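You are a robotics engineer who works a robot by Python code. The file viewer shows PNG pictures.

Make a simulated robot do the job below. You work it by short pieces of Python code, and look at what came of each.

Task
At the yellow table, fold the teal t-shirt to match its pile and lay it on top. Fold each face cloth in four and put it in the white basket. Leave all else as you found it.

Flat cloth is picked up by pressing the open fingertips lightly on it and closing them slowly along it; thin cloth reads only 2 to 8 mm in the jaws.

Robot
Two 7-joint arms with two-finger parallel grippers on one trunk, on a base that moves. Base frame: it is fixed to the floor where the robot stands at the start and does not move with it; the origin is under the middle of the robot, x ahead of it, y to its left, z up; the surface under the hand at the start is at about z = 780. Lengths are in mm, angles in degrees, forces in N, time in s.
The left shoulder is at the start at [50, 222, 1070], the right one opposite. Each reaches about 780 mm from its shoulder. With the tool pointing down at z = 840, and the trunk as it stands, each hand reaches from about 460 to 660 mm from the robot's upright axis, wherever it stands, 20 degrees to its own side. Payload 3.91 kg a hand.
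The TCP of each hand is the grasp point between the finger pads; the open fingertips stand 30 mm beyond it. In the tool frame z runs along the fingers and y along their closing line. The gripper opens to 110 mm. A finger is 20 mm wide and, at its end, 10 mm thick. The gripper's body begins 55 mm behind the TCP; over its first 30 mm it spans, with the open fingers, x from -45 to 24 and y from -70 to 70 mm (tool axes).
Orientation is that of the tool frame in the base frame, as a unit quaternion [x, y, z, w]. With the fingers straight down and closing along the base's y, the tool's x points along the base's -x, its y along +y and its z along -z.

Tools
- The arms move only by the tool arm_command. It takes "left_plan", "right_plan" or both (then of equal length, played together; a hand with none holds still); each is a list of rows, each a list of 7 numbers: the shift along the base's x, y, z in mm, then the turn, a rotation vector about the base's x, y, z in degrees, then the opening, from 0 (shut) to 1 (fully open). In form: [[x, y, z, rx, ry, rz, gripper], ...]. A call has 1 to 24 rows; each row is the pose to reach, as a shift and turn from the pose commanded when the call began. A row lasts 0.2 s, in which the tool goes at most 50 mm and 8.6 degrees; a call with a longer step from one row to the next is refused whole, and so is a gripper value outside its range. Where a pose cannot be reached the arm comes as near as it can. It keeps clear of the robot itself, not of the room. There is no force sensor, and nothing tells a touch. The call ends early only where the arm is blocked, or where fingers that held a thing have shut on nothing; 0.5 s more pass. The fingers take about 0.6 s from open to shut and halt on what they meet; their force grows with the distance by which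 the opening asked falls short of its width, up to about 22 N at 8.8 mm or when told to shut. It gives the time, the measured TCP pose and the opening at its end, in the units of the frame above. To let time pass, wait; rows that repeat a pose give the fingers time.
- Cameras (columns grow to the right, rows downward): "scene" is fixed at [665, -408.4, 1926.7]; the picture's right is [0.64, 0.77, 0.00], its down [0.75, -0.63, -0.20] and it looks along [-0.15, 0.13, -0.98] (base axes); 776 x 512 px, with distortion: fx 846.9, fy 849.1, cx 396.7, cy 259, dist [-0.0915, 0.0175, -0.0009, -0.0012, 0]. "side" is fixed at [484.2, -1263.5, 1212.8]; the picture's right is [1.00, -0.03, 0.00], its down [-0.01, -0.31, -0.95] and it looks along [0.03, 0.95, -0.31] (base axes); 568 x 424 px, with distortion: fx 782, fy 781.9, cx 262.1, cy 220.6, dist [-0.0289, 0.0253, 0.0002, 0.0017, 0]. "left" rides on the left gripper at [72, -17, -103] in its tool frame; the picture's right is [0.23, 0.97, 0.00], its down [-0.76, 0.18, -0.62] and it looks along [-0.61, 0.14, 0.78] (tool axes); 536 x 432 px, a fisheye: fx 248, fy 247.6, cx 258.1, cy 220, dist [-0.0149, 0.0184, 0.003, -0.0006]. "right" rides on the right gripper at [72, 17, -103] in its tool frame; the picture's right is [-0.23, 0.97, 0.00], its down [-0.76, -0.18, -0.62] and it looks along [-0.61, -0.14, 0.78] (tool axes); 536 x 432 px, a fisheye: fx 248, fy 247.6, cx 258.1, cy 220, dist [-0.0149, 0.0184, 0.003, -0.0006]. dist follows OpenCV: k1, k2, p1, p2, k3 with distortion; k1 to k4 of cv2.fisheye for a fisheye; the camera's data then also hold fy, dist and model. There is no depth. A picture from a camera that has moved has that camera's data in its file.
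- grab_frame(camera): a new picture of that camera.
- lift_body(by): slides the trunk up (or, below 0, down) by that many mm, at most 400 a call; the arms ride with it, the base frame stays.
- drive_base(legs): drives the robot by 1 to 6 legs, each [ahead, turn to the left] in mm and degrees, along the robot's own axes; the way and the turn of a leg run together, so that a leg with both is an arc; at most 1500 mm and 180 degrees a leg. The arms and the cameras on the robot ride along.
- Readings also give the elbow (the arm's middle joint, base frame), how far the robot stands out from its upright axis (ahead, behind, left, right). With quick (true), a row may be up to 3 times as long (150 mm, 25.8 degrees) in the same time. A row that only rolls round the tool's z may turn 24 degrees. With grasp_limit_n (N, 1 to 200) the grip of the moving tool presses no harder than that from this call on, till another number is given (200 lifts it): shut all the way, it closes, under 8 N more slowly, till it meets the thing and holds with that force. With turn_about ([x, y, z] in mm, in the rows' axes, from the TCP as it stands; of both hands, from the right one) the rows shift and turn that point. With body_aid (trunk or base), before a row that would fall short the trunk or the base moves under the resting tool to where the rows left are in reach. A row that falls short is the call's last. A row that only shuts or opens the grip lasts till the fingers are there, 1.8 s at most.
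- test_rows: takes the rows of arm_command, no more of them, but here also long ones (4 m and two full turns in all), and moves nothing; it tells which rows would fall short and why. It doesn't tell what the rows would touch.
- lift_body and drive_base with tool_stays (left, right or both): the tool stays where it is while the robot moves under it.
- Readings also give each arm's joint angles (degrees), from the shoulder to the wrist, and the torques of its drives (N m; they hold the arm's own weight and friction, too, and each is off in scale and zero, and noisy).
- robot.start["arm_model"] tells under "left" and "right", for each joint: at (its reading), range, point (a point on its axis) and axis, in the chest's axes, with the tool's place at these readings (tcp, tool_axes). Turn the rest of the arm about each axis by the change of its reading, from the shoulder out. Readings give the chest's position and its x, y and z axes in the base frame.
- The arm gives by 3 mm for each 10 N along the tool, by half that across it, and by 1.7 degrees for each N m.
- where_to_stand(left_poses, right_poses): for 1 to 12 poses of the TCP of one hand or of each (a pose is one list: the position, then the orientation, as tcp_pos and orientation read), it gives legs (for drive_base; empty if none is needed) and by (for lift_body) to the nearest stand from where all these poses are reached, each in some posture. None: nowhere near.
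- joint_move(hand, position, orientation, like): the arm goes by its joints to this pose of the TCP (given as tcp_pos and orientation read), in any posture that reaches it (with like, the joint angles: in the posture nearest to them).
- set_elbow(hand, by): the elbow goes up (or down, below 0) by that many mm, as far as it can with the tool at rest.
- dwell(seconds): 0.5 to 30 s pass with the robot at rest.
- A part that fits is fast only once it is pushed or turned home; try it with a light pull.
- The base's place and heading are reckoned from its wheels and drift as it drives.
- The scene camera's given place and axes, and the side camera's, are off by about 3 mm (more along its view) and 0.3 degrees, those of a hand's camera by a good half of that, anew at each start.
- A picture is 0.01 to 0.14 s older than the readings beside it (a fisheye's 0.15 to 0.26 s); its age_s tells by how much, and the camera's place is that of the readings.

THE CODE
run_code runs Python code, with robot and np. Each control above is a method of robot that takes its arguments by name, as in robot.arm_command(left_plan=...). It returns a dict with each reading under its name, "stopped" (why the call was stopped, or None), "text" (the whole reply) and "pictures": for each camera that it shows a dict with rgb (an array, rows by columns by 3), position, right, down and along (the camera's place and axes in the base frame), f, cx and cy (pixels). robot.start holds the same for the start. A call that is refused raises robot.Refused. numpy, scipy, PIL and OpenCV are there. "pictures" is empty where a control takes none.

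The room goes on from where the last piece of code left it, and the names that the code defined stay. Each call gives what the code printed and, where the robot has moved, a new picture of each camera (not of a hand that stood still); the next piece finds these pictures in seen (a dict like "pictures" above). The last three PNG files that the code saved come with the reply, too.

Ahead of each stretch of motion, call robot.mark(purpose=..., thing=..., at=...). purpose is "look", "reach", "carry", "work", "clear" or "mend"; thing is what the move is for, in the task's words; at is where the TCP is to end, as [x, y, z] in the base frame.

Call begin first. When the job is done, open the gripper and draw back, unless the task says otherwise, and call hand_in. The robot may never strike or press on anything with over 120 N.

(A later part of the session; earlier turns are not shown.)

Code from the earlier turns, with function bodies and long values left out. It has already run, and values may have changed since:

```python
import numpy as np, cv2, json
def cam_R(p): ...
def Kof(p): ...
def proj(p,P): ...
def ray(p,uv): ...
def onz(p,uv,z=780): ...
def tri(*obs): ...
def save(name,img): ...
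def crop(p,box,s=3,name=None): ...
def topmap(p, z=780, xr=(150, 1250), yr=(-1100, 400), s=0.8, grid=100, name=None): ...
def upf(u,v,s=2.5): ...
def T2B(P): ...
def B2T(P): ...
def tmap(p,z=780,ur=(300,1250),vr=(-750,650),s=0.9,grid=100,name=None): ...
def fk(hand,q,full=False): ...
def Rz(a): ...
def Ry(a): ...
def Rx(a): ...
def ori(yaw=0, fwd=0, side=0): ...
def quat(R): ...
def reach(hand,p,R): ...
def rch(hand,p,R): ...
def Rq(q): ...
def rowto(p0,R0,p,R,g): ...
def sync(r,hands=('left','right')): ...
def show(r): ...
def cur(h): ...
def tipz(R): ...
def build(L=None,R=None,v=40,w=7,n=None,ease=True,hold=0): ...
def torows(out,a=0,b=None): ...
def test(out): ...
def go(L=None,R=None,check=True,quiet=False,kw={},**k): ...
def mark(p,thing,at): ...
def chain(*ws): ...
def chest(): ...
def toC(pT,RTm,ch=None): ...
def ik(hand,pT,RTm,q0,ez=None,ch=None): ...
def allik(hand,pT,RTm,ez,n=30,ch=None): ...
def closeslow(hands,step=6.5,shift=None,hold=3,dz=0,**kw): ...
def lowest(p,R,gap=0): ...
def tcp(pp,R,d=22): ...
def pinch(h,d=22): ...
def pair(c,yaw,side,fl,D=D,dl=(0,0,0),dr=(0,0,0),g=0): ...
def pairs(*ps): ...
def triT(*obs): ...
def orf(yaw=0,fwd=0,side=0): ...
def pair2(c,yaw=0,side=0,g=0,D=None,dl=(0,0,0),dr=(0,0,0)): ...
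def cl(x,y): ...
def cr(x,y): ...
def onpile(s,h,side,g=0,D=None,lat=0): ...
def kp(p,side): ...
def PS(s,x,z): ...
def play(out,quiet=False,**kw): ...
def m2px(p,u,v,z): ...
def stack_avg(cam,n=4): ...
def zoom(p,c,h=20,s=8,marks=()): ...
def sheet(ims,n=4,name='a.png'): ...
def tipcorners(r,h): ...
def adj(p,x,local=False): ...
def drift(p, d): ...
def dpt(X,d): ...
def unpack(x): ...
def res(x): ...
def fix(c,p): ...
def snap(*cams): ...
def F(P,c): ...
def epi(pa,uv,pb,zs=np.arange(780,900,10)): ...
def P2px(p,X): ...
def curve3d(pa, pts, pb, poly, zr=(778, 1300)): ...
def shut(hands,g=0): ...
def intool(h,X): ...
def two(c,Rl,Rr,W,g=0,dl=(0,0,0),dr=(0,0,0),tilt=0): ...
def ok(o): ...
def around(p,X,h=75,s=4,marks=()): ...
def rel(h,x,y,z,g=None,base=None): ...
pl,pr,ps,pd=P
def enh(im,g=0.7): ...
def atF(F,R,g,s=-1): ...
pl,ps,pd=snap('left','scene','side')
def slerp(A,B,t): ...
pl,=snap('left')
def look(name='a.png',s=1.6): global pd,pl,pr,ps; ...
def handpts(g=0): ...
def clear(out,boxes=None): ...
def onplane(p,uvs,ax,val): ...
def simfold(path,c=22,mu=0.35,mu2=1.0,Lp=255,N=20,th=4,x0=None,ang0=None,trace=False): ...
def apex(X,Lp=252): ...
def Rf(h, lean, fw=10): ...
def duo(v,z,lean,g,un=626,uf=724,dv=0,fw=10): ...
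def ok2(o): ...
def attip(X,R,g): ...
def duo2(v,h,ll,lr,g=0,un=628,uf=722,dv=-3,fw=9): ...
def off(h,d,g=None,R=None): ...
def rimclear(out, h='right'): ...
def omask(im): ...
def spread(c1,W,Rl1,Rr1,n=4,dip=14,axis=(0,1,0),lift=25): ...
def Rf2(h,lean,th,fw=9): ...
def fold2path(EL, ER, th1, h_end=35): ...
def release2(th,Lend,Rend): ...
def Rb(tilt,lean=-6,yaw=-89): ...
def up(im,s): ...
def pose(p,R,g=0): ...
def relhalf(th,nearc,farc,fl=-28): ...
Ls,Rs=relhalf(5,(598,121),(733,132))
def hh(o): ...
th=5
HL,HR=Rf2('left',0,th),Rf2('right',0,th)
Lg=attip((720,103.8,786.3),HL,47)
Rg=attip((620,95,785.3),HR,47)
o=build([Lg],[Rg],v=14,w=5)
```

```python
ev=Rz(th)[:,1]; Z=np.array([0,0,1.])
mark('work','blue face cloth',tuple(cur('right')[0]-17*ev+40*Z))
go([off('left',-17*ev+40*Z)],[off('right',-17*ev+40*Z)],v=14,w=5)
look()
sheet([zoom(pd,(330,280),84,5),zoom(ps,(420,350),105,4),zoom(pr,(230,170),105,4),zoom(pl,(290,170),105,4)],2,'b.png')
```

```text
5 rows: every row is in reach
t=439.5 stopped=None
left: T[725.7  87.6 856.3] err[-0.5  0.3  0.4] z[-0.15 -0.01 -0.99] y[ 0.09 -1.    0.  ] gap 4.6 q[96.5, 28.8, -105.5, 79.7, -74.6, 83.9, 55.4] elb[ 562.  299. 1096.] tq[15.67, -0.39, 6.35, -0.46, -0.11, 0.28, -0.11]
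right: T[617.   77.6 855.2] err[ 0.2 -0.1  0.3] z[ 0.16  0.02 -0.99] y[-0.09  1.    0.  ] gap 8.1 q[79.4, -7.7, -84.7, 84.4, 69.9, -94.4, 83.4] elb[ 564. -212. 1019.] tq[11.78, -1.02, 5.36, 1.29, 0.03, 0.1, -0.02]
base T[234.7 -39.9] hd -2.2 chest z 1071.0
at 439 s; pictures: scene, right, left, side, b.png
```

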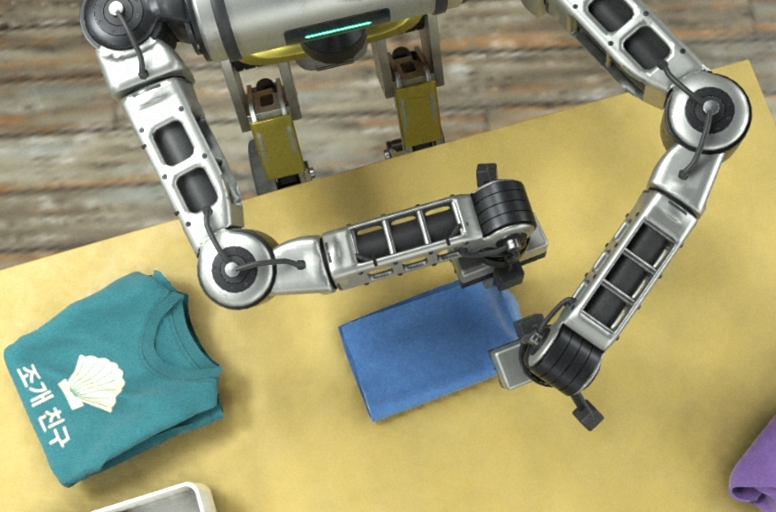

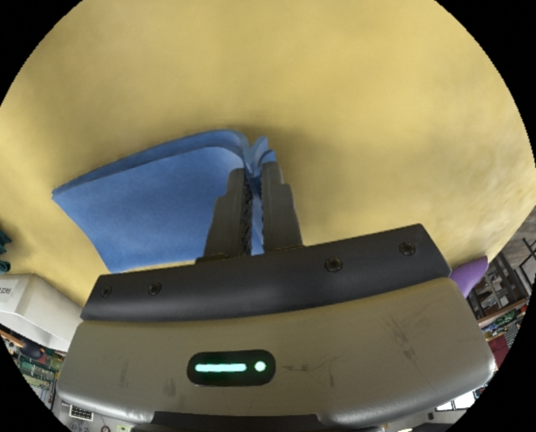

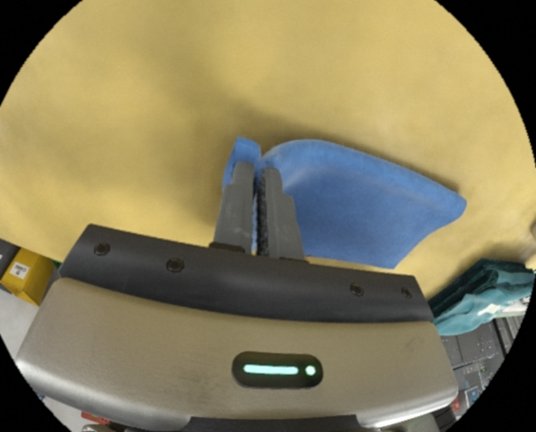

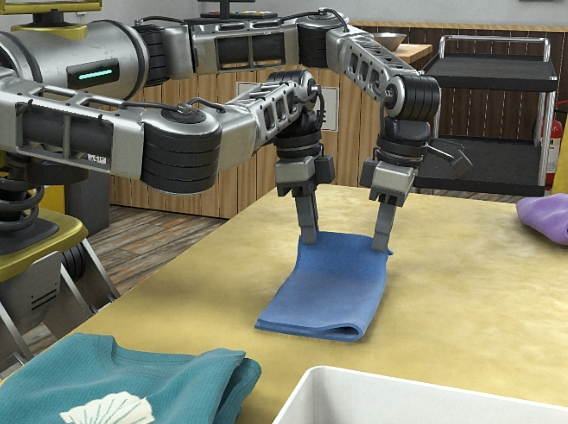

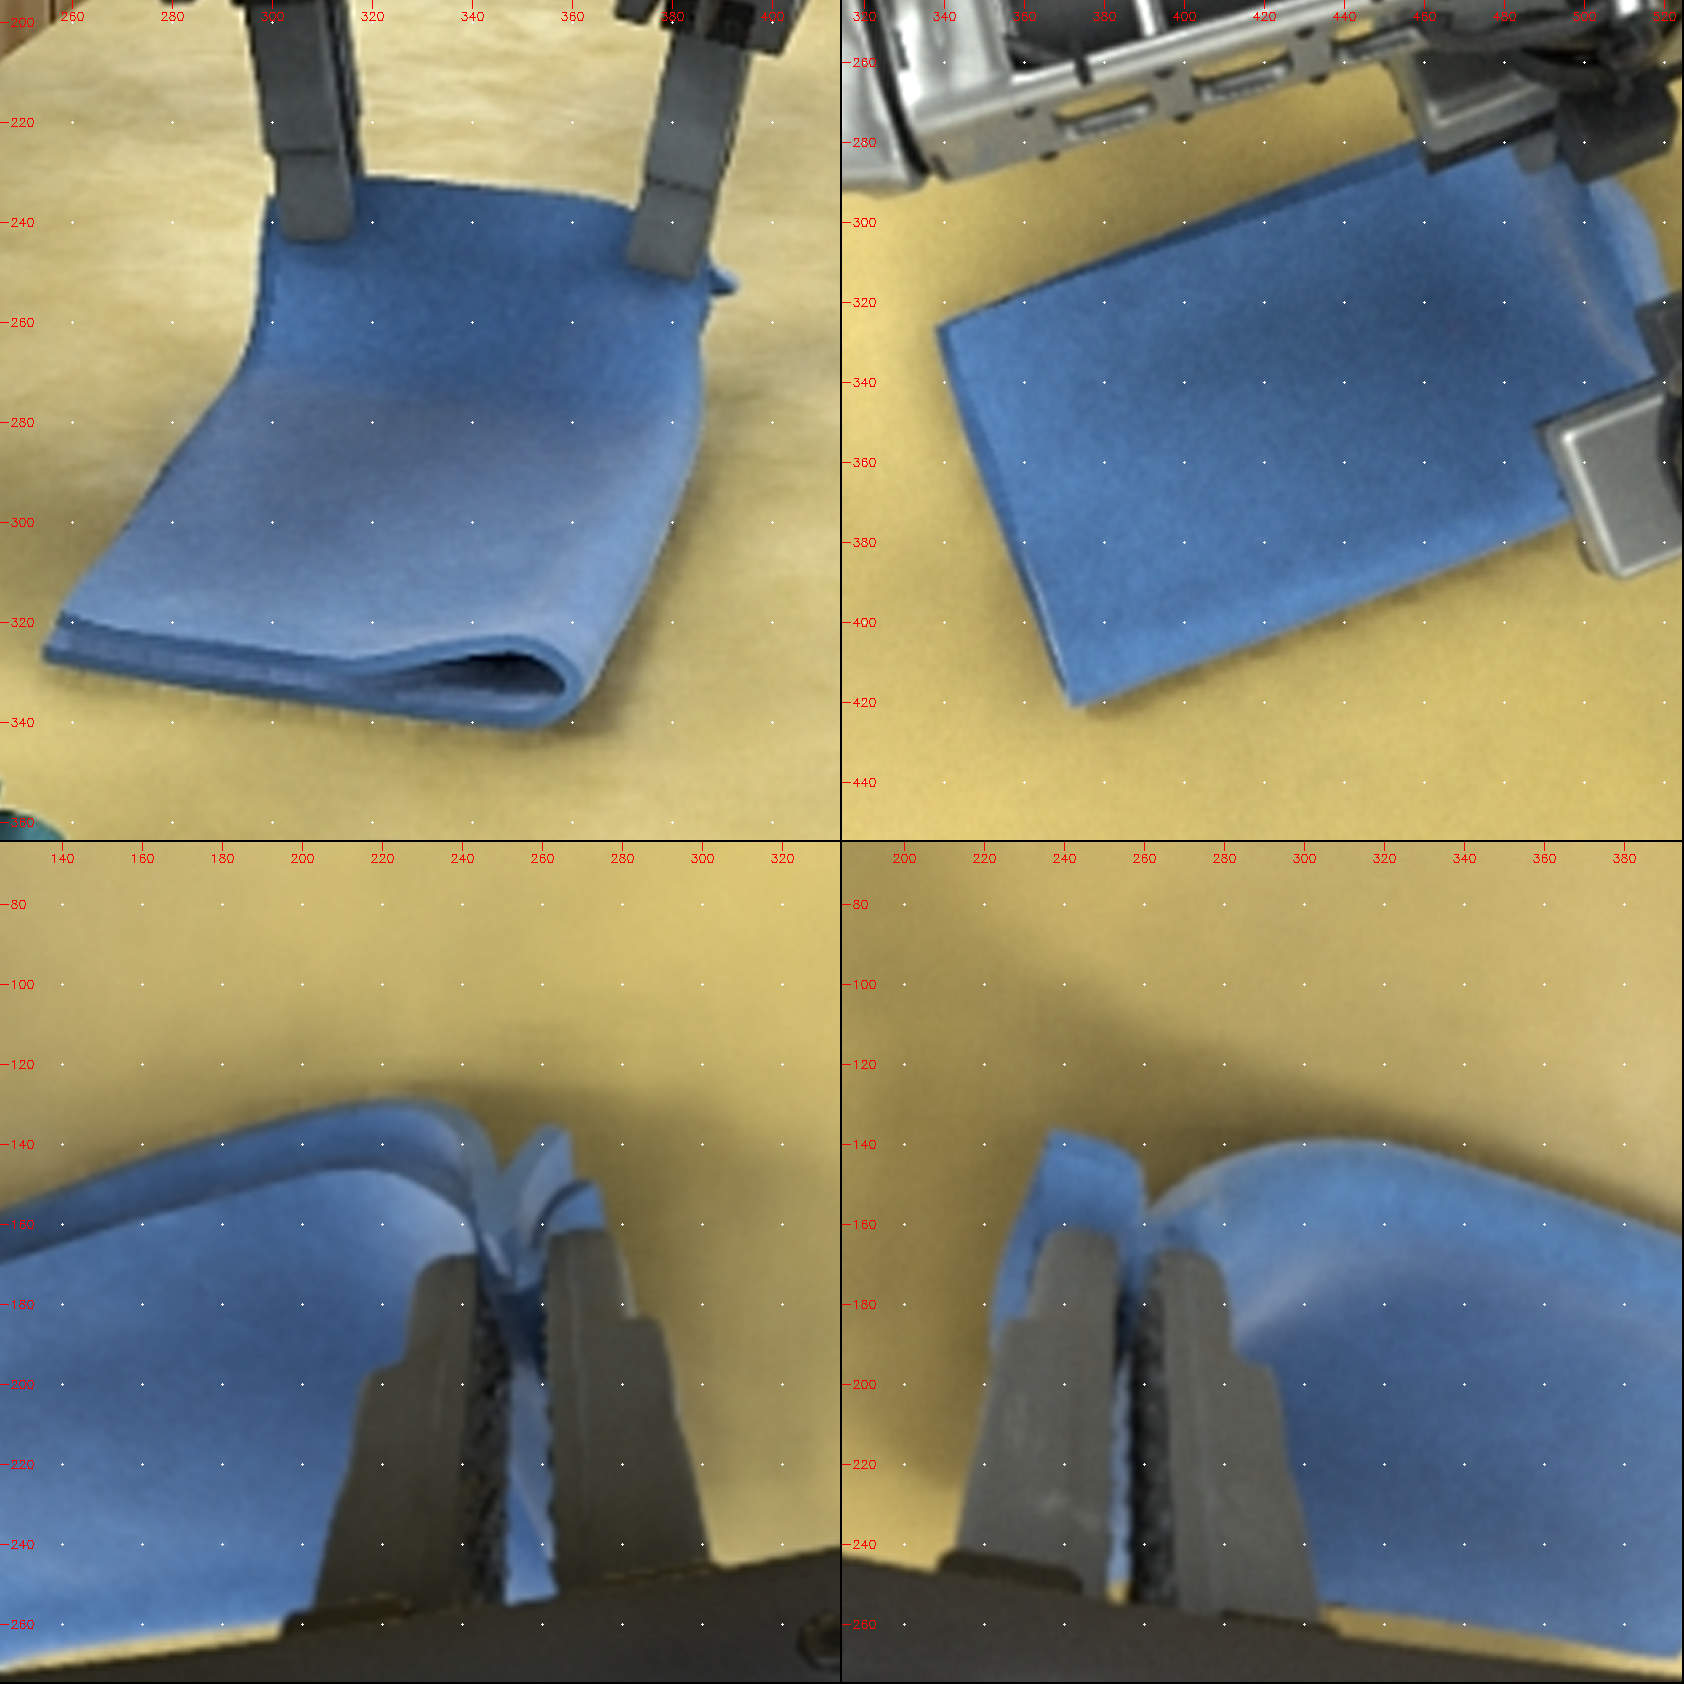

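```python
N_,F_=onplane(ps,[(338,326)],2,784)[0],onplane(ps,[(372,421)],2,790)[0]; print(N_,F_,onplane(ps,[(450,283)],2,784),onplane(ps,[(470,384)],2,792))
eu=Rz(th)[:,0]
ER=(N_+21*eu+50*ev)[:2]; EL=ER+100.3*eu[:2]; print(ER,EL,(F_-np.r_[EL,790])@Rz(th), pinch('left')-pinch('right'))
Ls,Rs=fold2path(EL,ER,th)
o=build(Ls,Rs,v=20,w=4); print(ok2(o),clear(o),hh(o))
```

```text
[ 617.90275733 -136.55328142  784.        ] [ 753.04862429 -127.23901735  790.        ] [[604.11923027  26.75839263 784.        ]] [[743.31066724  11.551989   792.        ]]
[634.46505885 -84.91327592] [734.38338707 -76.17155492] [ 14.14338774 -52.49991793   0.        ] [102.49342695   9.01814659   1.        ]
(True, '13 rows: every row is in reach') {'left': {'tipz': 803, 'bodyz': 862, 'pile': 114, 'basket': 171}, 'right': {'tipz': 802, 'bodyz': 846, 'pile': 84, 'basket': 167}} 37
at 439 s; pictures: scene, side
```

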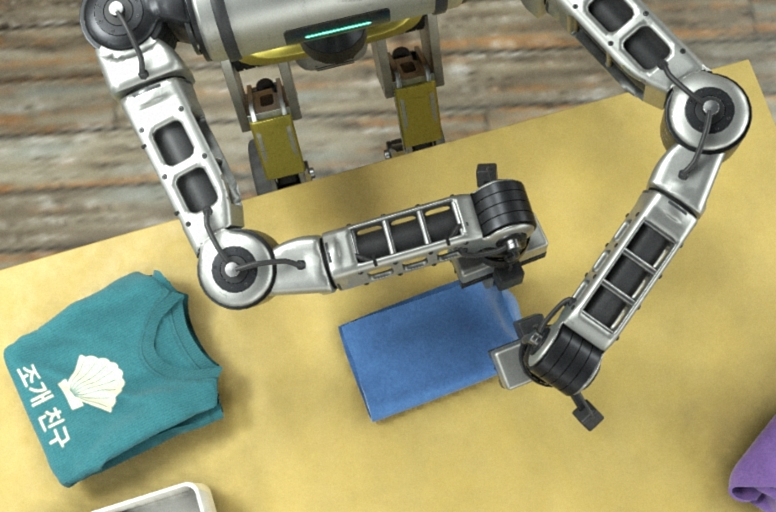

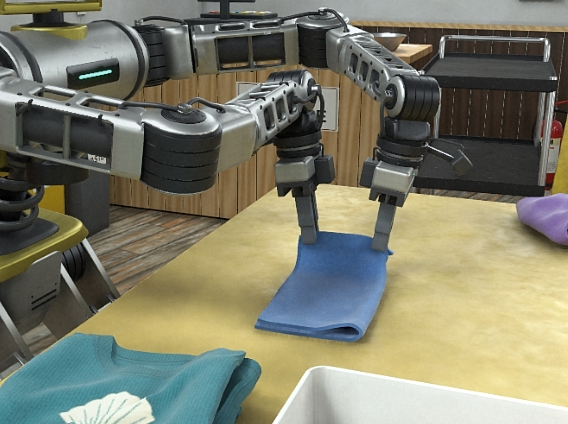

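```python
ER=(N_+20*eu+48*ev)[:2]; EL=ER+102.5*eu[:2]
Ls,Rs=fold2path(EL,ER,th)
mark('work','blue face cloth',tuple(Rs[-1][0]))
go(Ls,Rs,v=20,w=4)
look()
sheet([zoom(pd,(320,300),84,5),zoom(ps,(400,360),105,4),zoom(pr,(260,170),105,4),zoom(pl,(260,170),105,4)],2,'b.png')
```

```text
13 rows: every row is in reach
t=442.4 stopped=None
left: T[739.7 -84.5 836.2] err[-0.1 -0.   0.5] z[-0.18  0.29 -0.94] y[ 0.08 -0.95 -0.31] gap 4.6 q[87.3, -23.2, -111.4, 18.3, -76.9, 100.7, 48.5] elb[ 550.   39. 1051.] tq[15.37, -1.06, 1.52, -1.65, -0.31, 0.52, -0.24]
right: T[631.2 -98.3 834.7] err[ 0.1 -0.9  0.5] z[ 0.11  0.48 -0.87] y[-0.08  0.88  0.47] gap 7.8 q[59.7, 39.3, -68.4, 114.5, 74.4, -71.4, 63.6] elb[ 481. -443.  955.] tq[10.14, 1.18, 5.31, 2.46, 0.14, 0.47, -0.09]
base T[234.7 -39.9] hd -2.2 chest z 1071.0
at 442 s; pictures: scene, right, left, side, b.png
```

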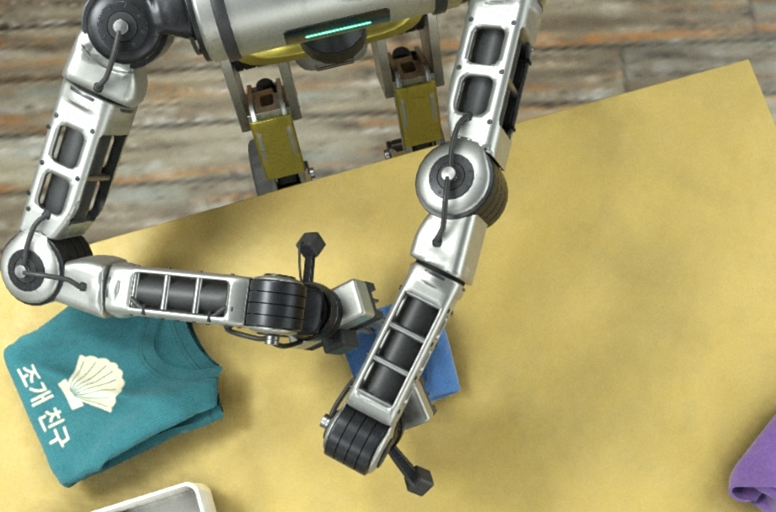

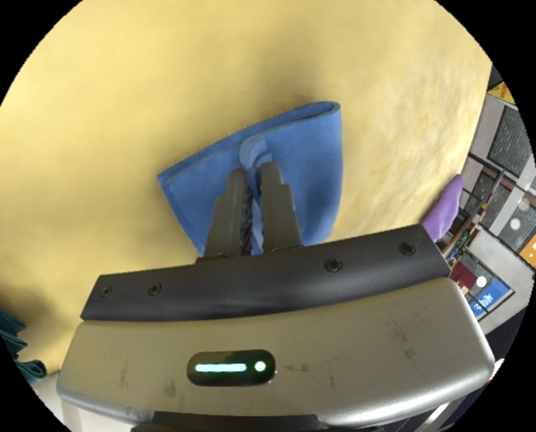

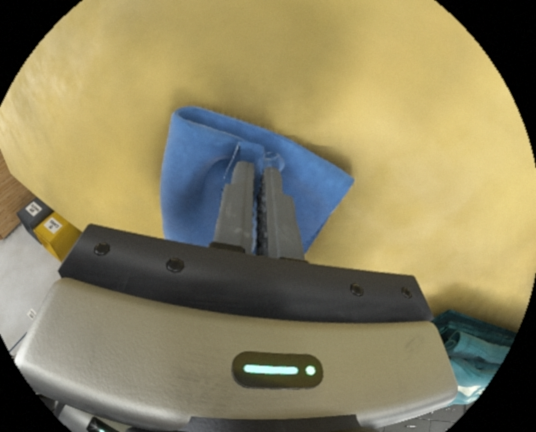

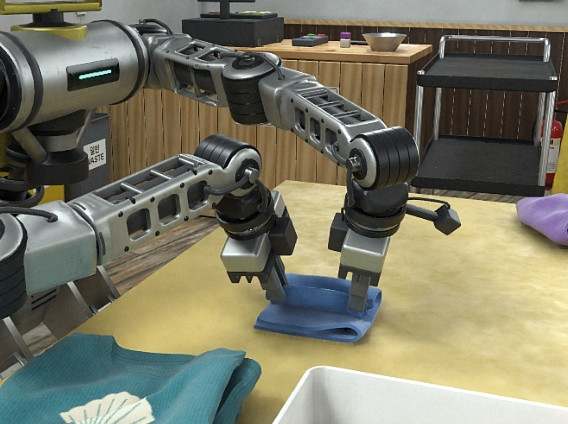

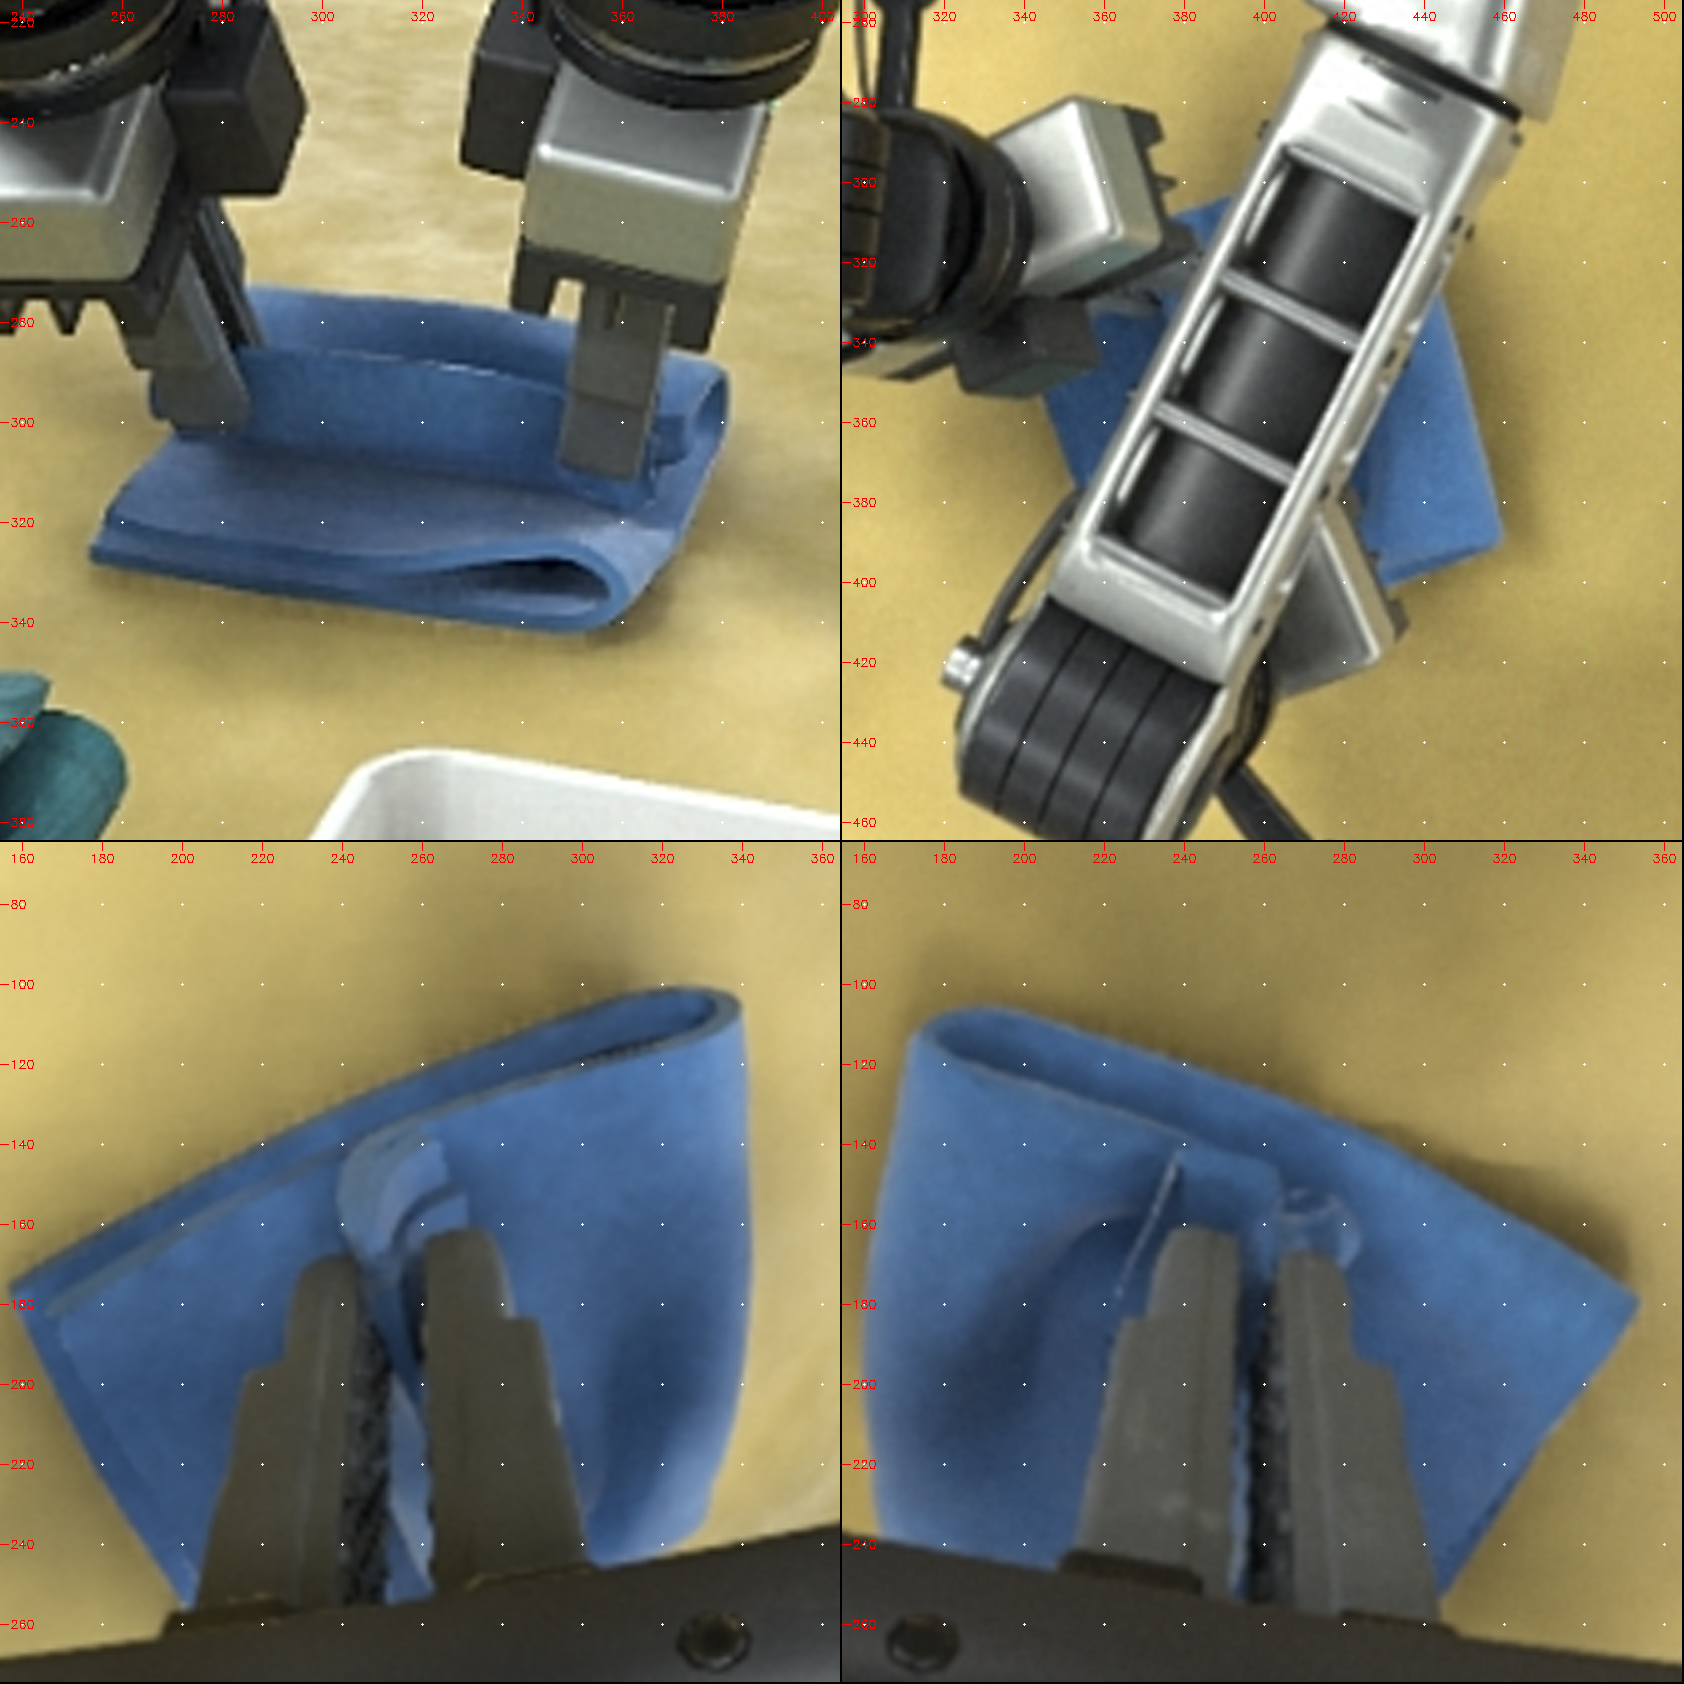

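```python
print(triT((ps,(459.5,390)),(pl,(172,113)),(pd,(381,293))))
print(onplane(pr,[(339,104)],2,797),onplane(pr,[(157,176)],2,784),onplane(pl,[(354,180)],2,792))
for X in (onplane(pr,[(339,104)],2,797)[0],triT((ps,(459.5,390)),(pl,(172,113)))[0]): print((X-N_)@Rz(th))
```

```text
(array([747.6,  -4.2, 795.5]), [[0.4, 0.4], [-0.1, 1.6], [0.3, 0.3]])
[[610.29067839  -1.27383979 797.        ]] [[ 618.80639195 -137.85294438  784.        ]] [[ 759.54178733 -130.83837227  792.        ]]
[  4.20726753 135.42809891  13.        ]
[140.66558131 120.85335169  10.3       ]
at 442 s; pictures: none, as the robot has not moved
```

```python
mark('clear','blue face cloth',tuple(cur('right')[0]-32*ev+46*Z))
release2(th,None,None)
look()
sheet([zoom(pd,(320,300),84,5),zoom(ps,(400,360),105,4),zoom(pr,(260,170),105,4),zoom(pl,(260,170),105,4)],2,'b.png')
```

```text
8 rows: left hand would fall short: row 2, 3, 4, 5, 6, 7, 8 (row 2: joint 2 at its end (1 is at the shoulder); short by 8.0 mm and 0.0 degrees; no clear posture reaches the last pose from here; it does with the base 100.0 mm ahead and 0.0 to the left and the trunk moved by -150.0; it does with the tool turned by [-9.0, -27.0, -9.0] degrees about the base axes; with body_aid the robot looks for a place from which the rows are in reach)
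Traceback (most recent call last):
  File "code181", line 2, in <module>
    release2(th,None,None)
    ~~~~~~~~^^^^^^^^^^^^^^
  File "code138", line 5, in release2
    go(Ls,Rs,v=10,quiet=True)
    ~~^^^^^^^^^^^^^^^^^^^^^^^
  File "code11", line 63, in go
    if check and not test(out): raise RuntimeError('not in reach')
                                ^^^^^^^^^^^^^^^^^^^^^^^^^^^^^^^^^^
RuntimeError: not in reach
at 442 s; pictures: scene, side
```

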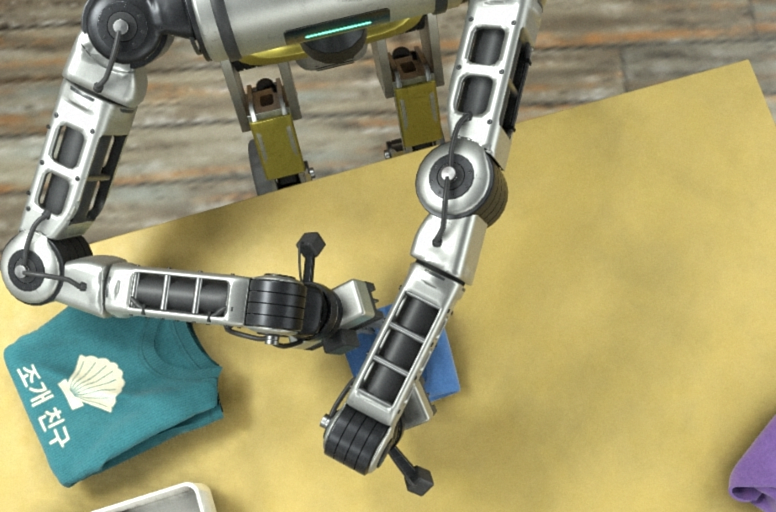

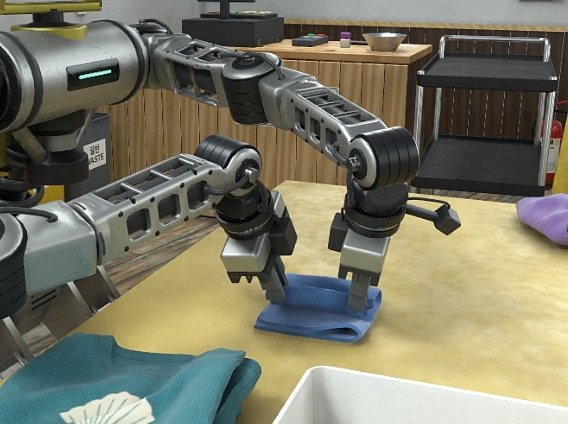

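```python
def release2b(th,leans=(15,11,6)):
    ev=Rz(th)[:,1]; Z=np.array([0,0,1.]); p=pinch('left')
    Ls=[(tcp(p+d,Rf2('left',l,th)),Rf2('left',l,th),g) for d,l,g in zip((-5*ev+3*Z,-16*ev+14*Z,-22*ev+47*Z),leans,(26,34,36))]
    Rs=[off('right',-6*ev+2*Z,26),off('right',-20*ev+13*Z,34),off('right',-32*ev+46*Z,36)]
    return Ls,Rs
for le in ((15,11,6),(14,9,4)):
    Ls,Rs=release2b(th,le); o=build(Ls,Rs,v=10); print(le,ok2(o),clear(o),hh(o))
```

```text
(15, 11, 6) (True, '8 rows: every row is in reach') {'left': {'tipz': 803, 'bodyz': 868, 'pile': 111, 'basket': 172}, 'right': {'tipz': 799, 'bodyz': 847, 'pile': 71, 'basket': 151}} 38
(14, 9, 4) (True, '8 rows: every row is in reach') {'left': {'tipz': 803, 'bodyz': 869, 'pile': 114, 'basket': 174}, 'right': {'tipz': 799, 'bodyz': 847, 'pile': 71, 'basket': 151}} 38
at 442 s; pictures: scene, side
```

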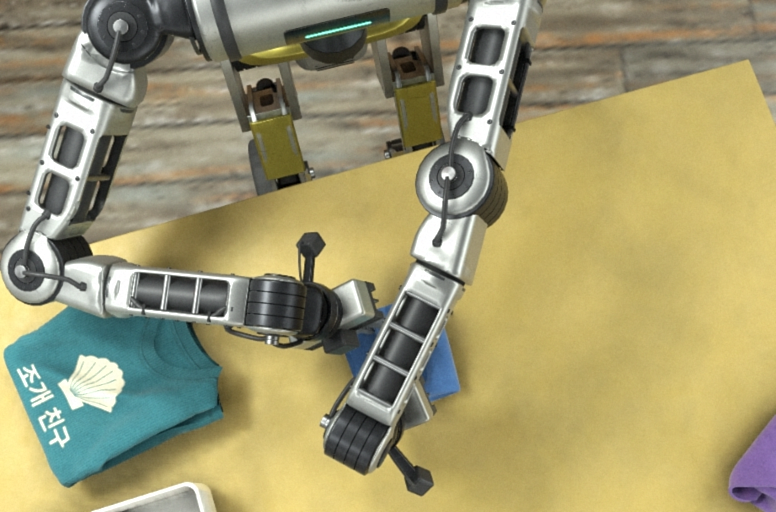

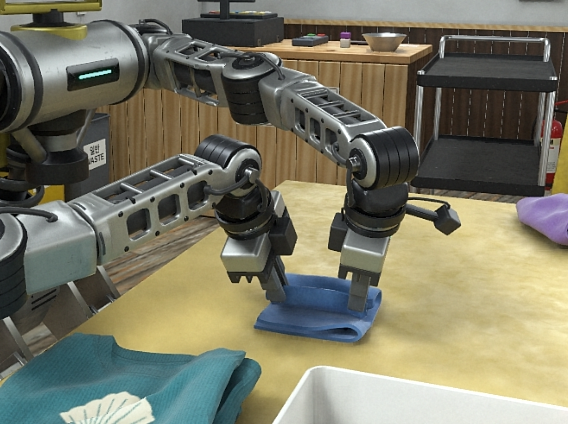

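```python
Ls,Rs=release2b(th)
mark('clear','blue face cloth',tuple(Rs[-1][0]))
go(Ls,Rs,v=10)
look()
sheet([zoom(pd,(320,300),84,5),zoom(ps,(400,360),105,4),zoom(pr,(280,150),105,4),zoom(pl,(240,160),105,4)],2,'b.png')
```

```text
8 rows: every row is in reach
t=444.4 stopped=None
left: T[ 741.  -101.7  883.9] err[-0.3  0.2  0.3] z[-0.16  0.09 -0.98] y[ 0.09 -0.99 -0.11] gap 36.5 q[94.7, -12.7, -103.6, 36.3, -71.8, 95.3, 55.2] elb[ 572.   88. 1090.] tq[15.86, -0.19, 3.72, -1.48, 0.06, 0.58, -0.16]
right: T[ 633.9 -129.5  880.5] err[-0.  -0.2  0.3] z[ 0.11  0.48 -0.87] y[-0.08  0.88  0.47] gap 36.0 q[64.4, 44.6, -64.7, 116.7, 82.7, -74.9, 61.6] elb[ 473. -465.  982.] tq[11.36, 0.92, 5.71, 1.72, 0.2, 0.44, -0.01]
base T[234.7 -39.9] hd -2.2 chest z 1071.4
at 444 s; pictures: scene, right, left, side, b.png
```

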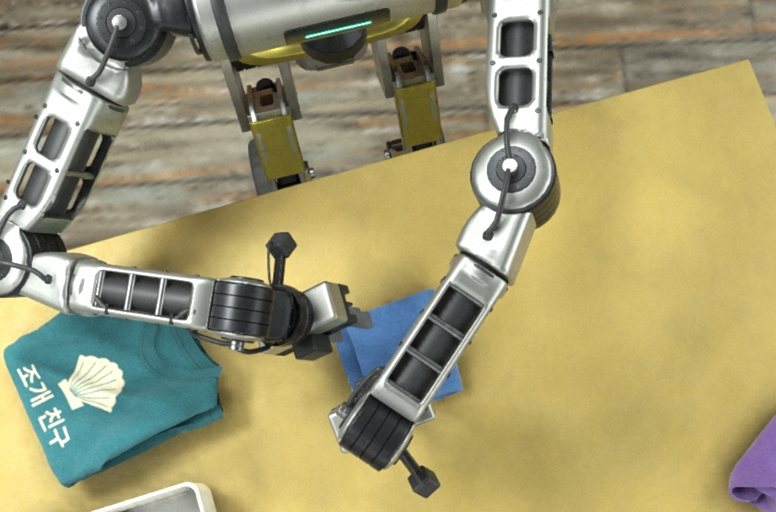

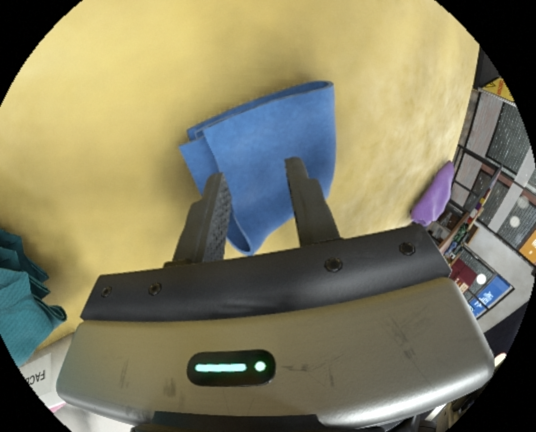

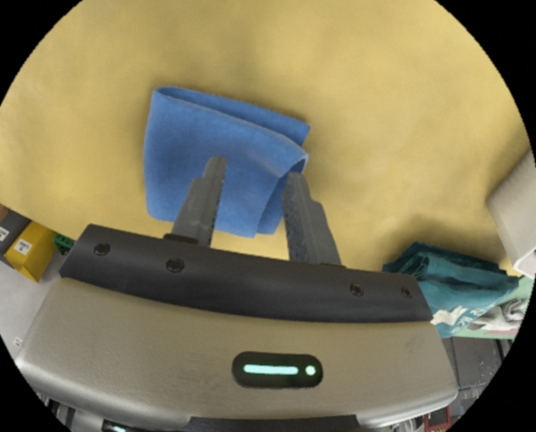

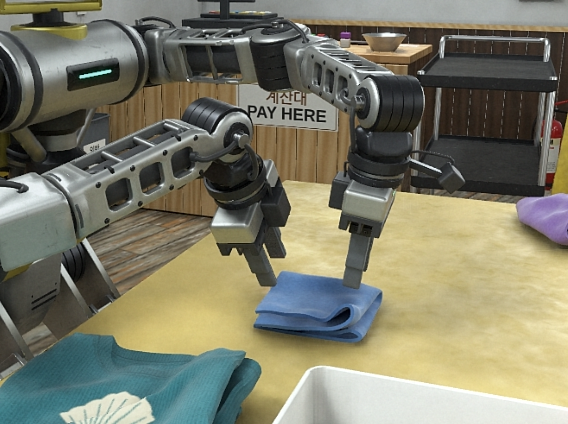

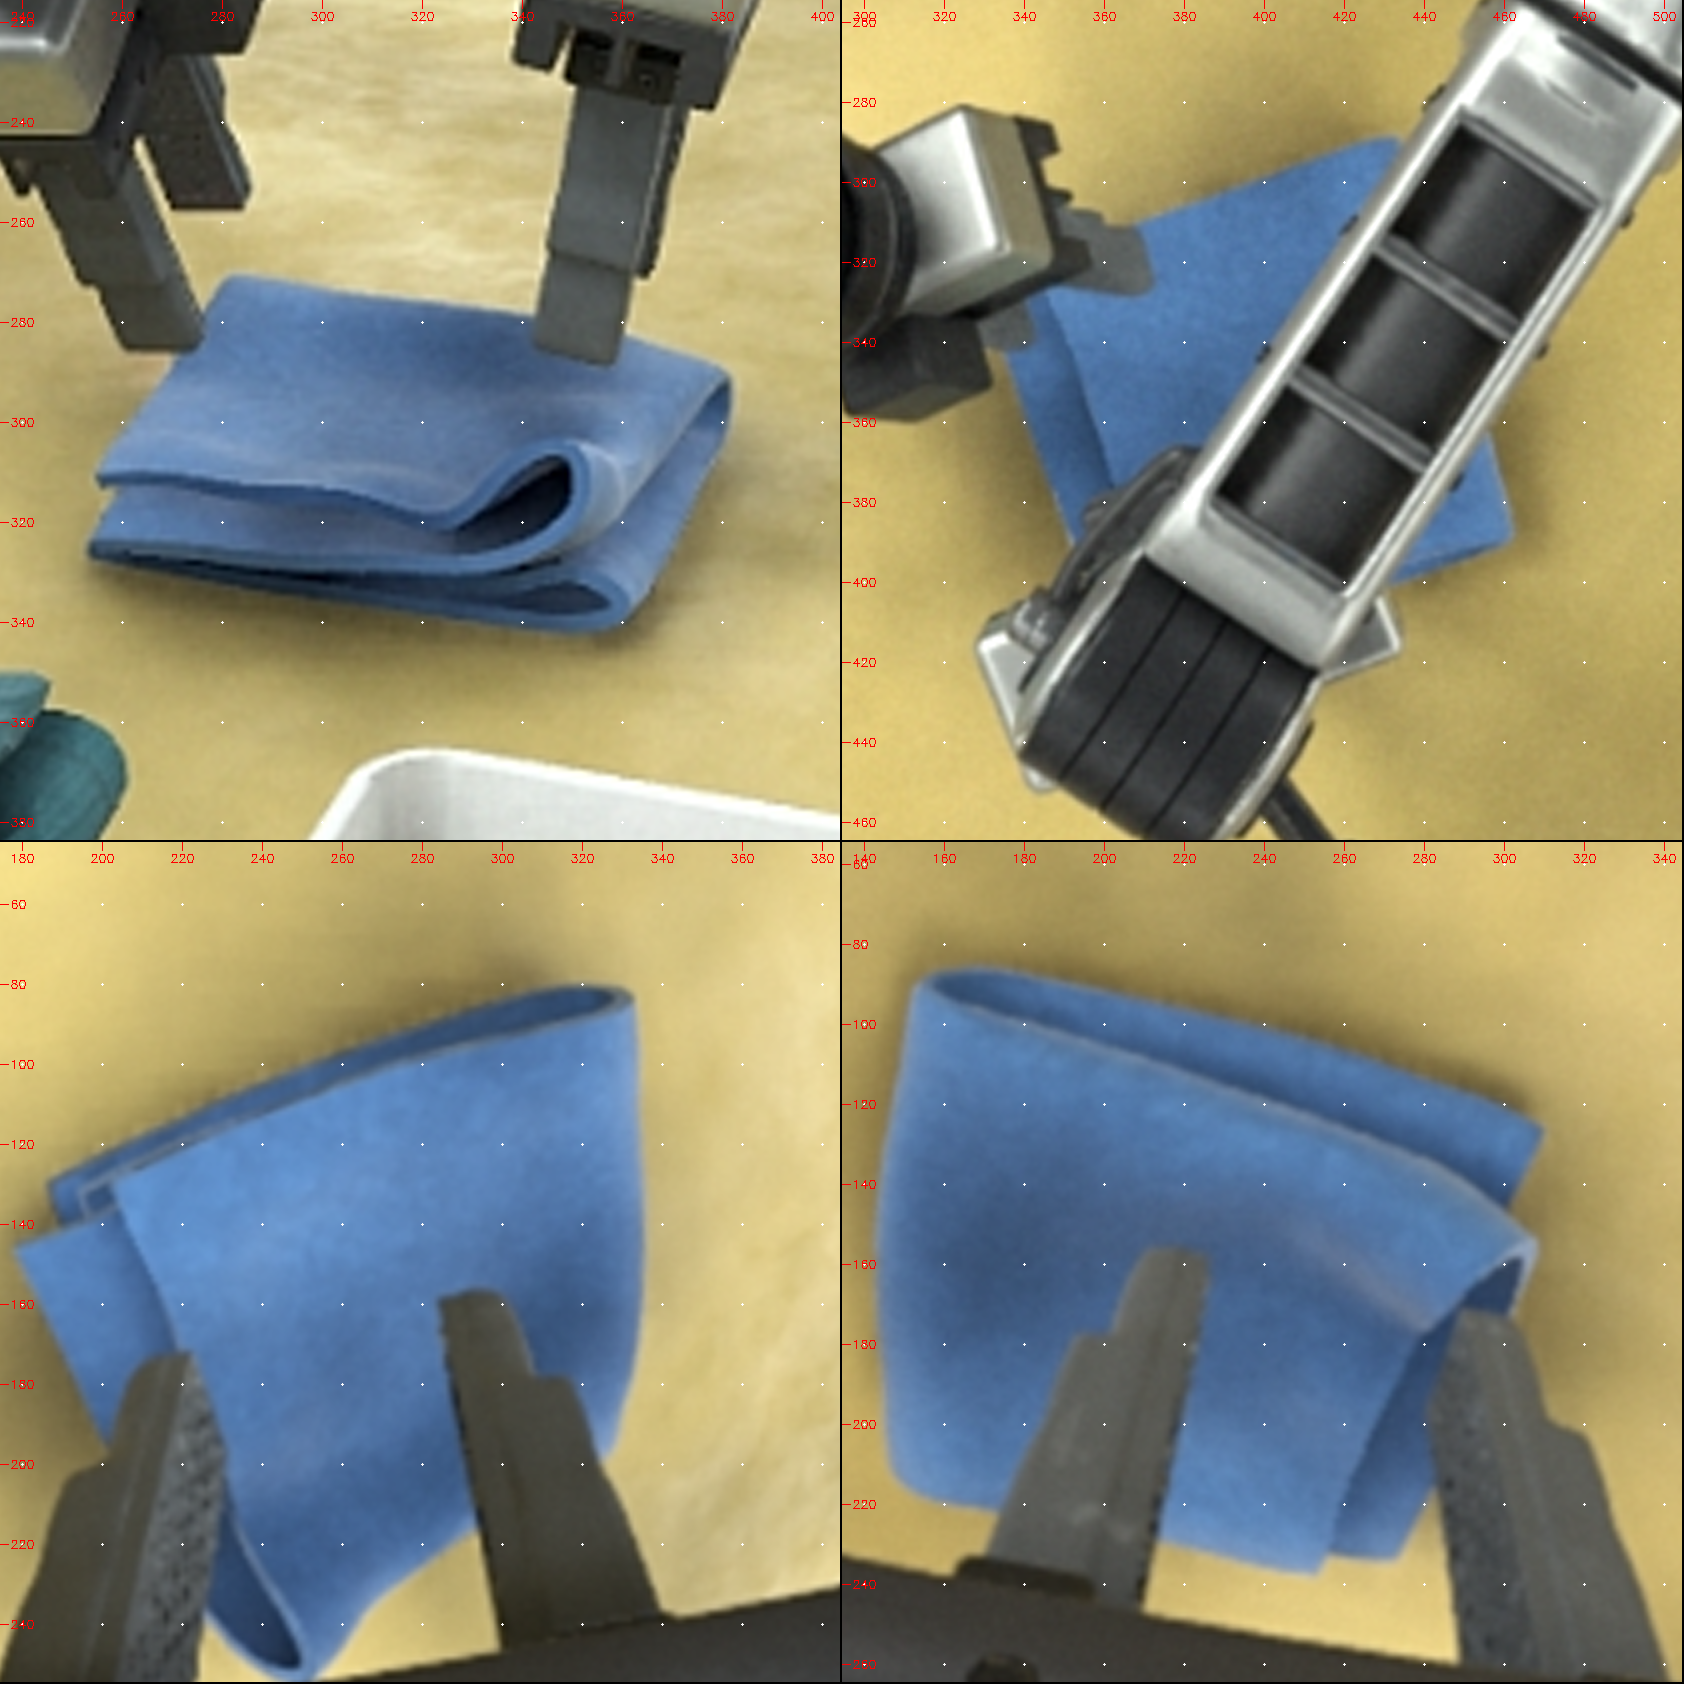

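```python
print('closed near',triT((pr,(332,83)),(pd,(281,272)),(ps,(433,289))),'closed far',triT((pl,(153,91)),(ps,(462,389)),(pd,(381,291))))
print('open',onplane(pr,[(186,130),(178,146),(203,130)],2,790).round(),onplane(pl,[(310,126)],2,792).round(),triT((pl,(307,155)),(pd,(351,305))))
sheet([zoom(pd,(535,220),40,10),zoom(ps,(745,470),50,8),zoom(pr,(435,192),40,10),tmap(ps,795,(800,1100),(250,580),2.4,50)],2,'b.png')
```

```text
closed near (array([607.2,  -1.5, 804.4]), [[-0.1, -1.9], [2.4, -0.2], [-1.4, -0.6]]) closed far (array([747.4,   0. , 796.7]), [[0.9, 2.5], [0.9, 0.3], [0.9, 0.3]])
open [[ 616. -136.  790.]
 [ 626. -146.  790.]
 [ 621. -123.  790.]] [[ 760. -128.  792.]] (array([ 744.6, -128.8,  826.1]), [[-3.2, 8.5], [4.6, 3.0]])
at 444 s; pictures: b.png
```

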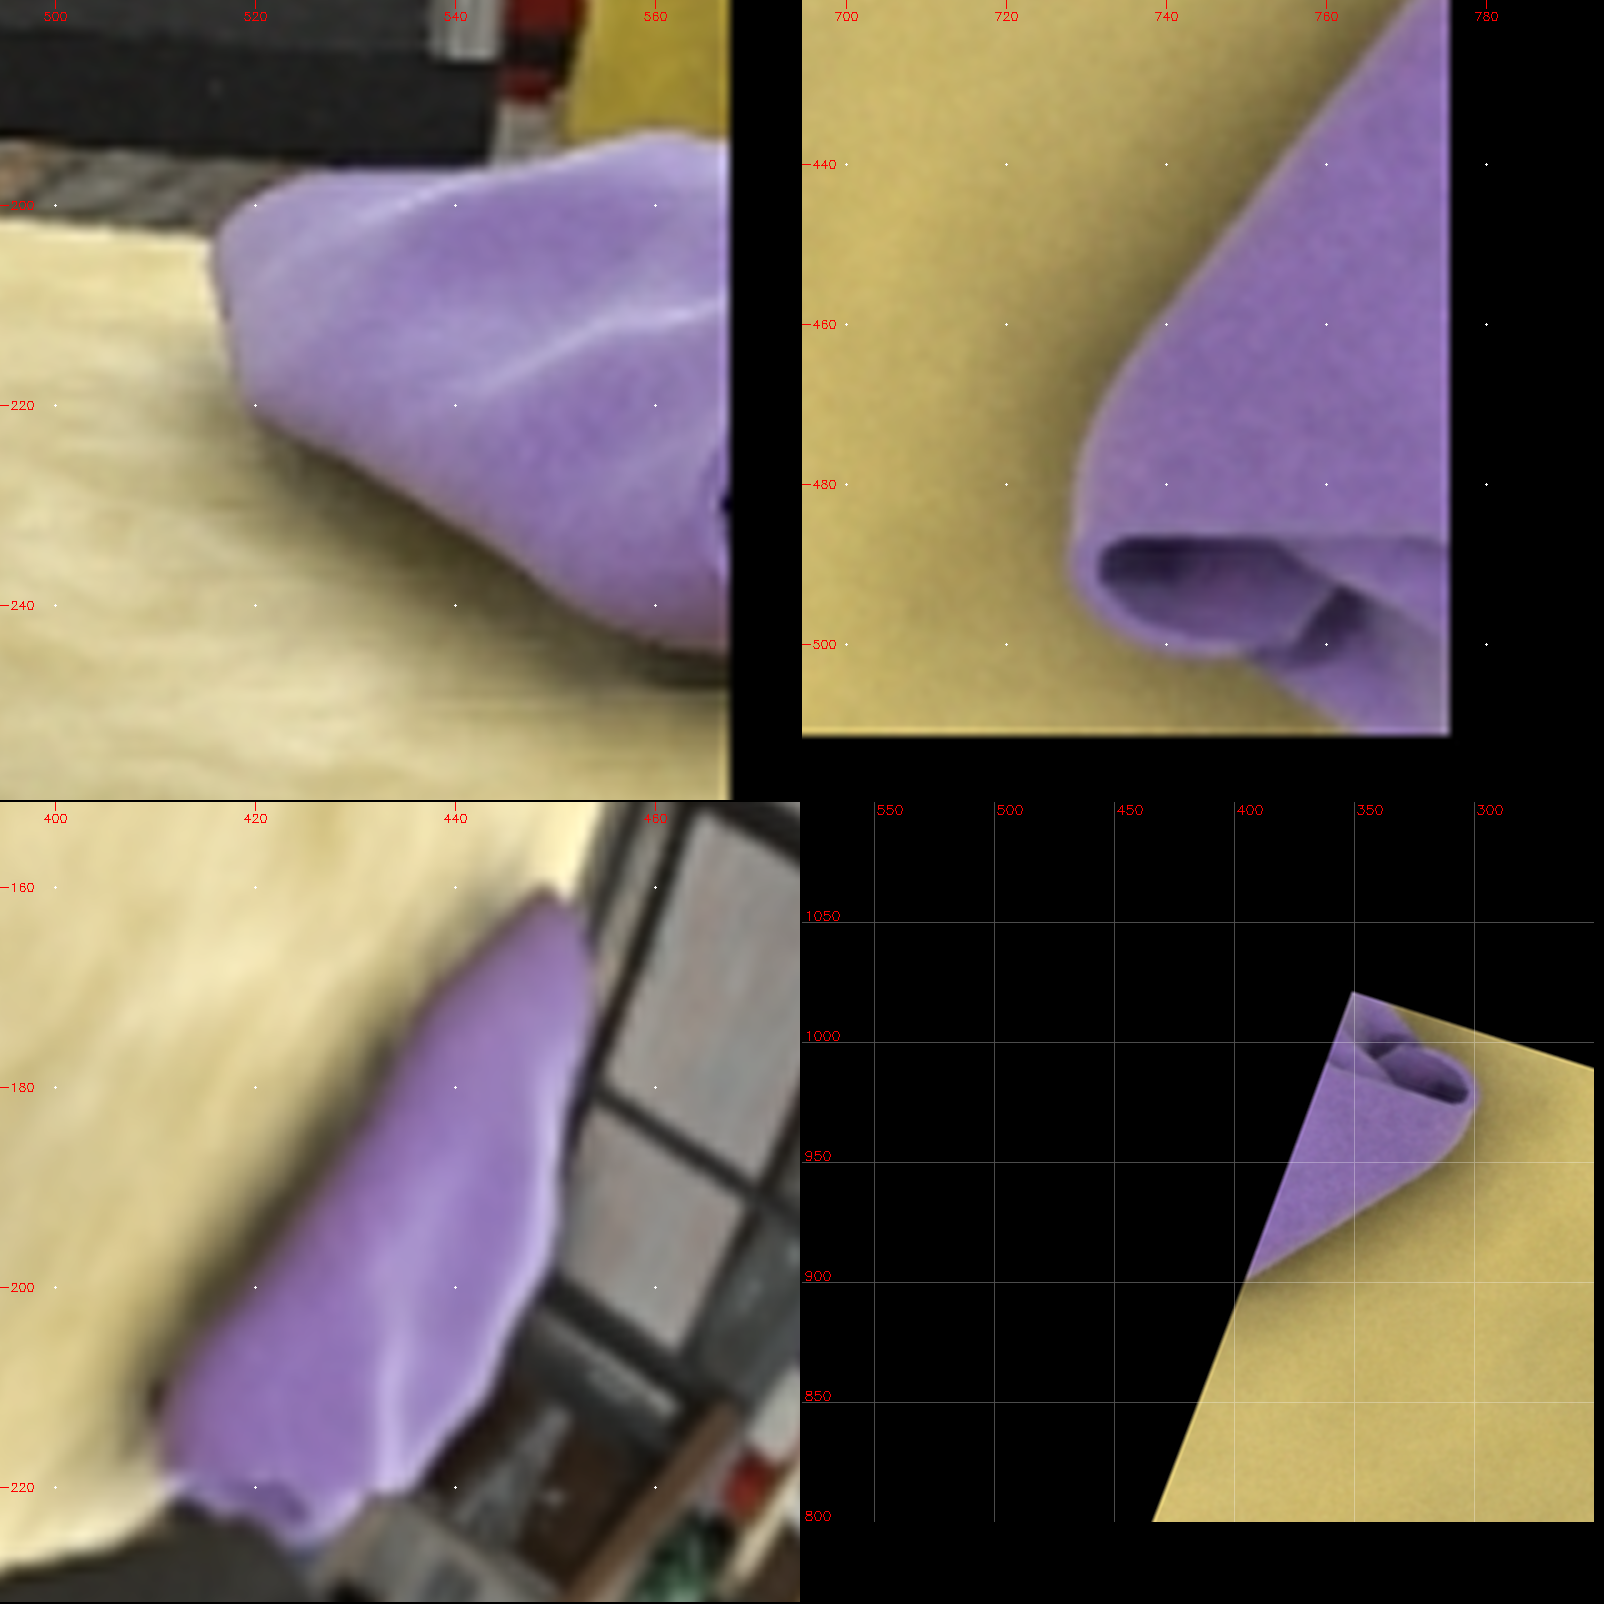

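```python
RP=ori(2,6,0)
RLv=ori(180,-45,0)
Ls=[(np.array([770,40,925.]),slerp(cur('left')[1],RLv,.3),50),(np.array([835,240,955.]),slerp(cur('left')[1],RLv,.7),60),(np.array([880,390,962.]),RLv,60)]
Rs=[(np.array([655,-88,884.]),slerp(cur('right')[1],RP,.55),56),attip((679,-41,838),RP,64),attip((680,-40.5,791),RP,64)]
o=build(Ls,Rs,v=44,w=7); print(ok2(o),clear(o),hh(o))
print([ (np.round(p).tolist()) for p,_,_ in o['right']])
```

```text
(True, '14 rows: every row is in reach') {'left': {'tipz': 857, 'bodyz': 935, 'pile': 151, 'basket': 201}, 'right': {'tipz': 790, 'bodyz': 873, 'pile': 85, 'basket': 160}} 33
[[637.0, -123.0, 881.0], [643.0, -112.0, 883.0], [649.0, -100.0, 884.0], [654.0, -90.0, 884.0], [659.0, -79.0, 883.0], [664.0, -67.0, 882.0], [669.0, -56.0, 878.0], [673.0, -47.0, 874.0], [676.0, -42.0, 870.0], [676.0, -41.0, 864.0], [677.0, -41.0, 853.0], [677.0, -41.0, 840.0], [677.0, -41.0, 827.0], [677.0, -41.0, 821.0]]
at 444 s; pictures: scene, side
```

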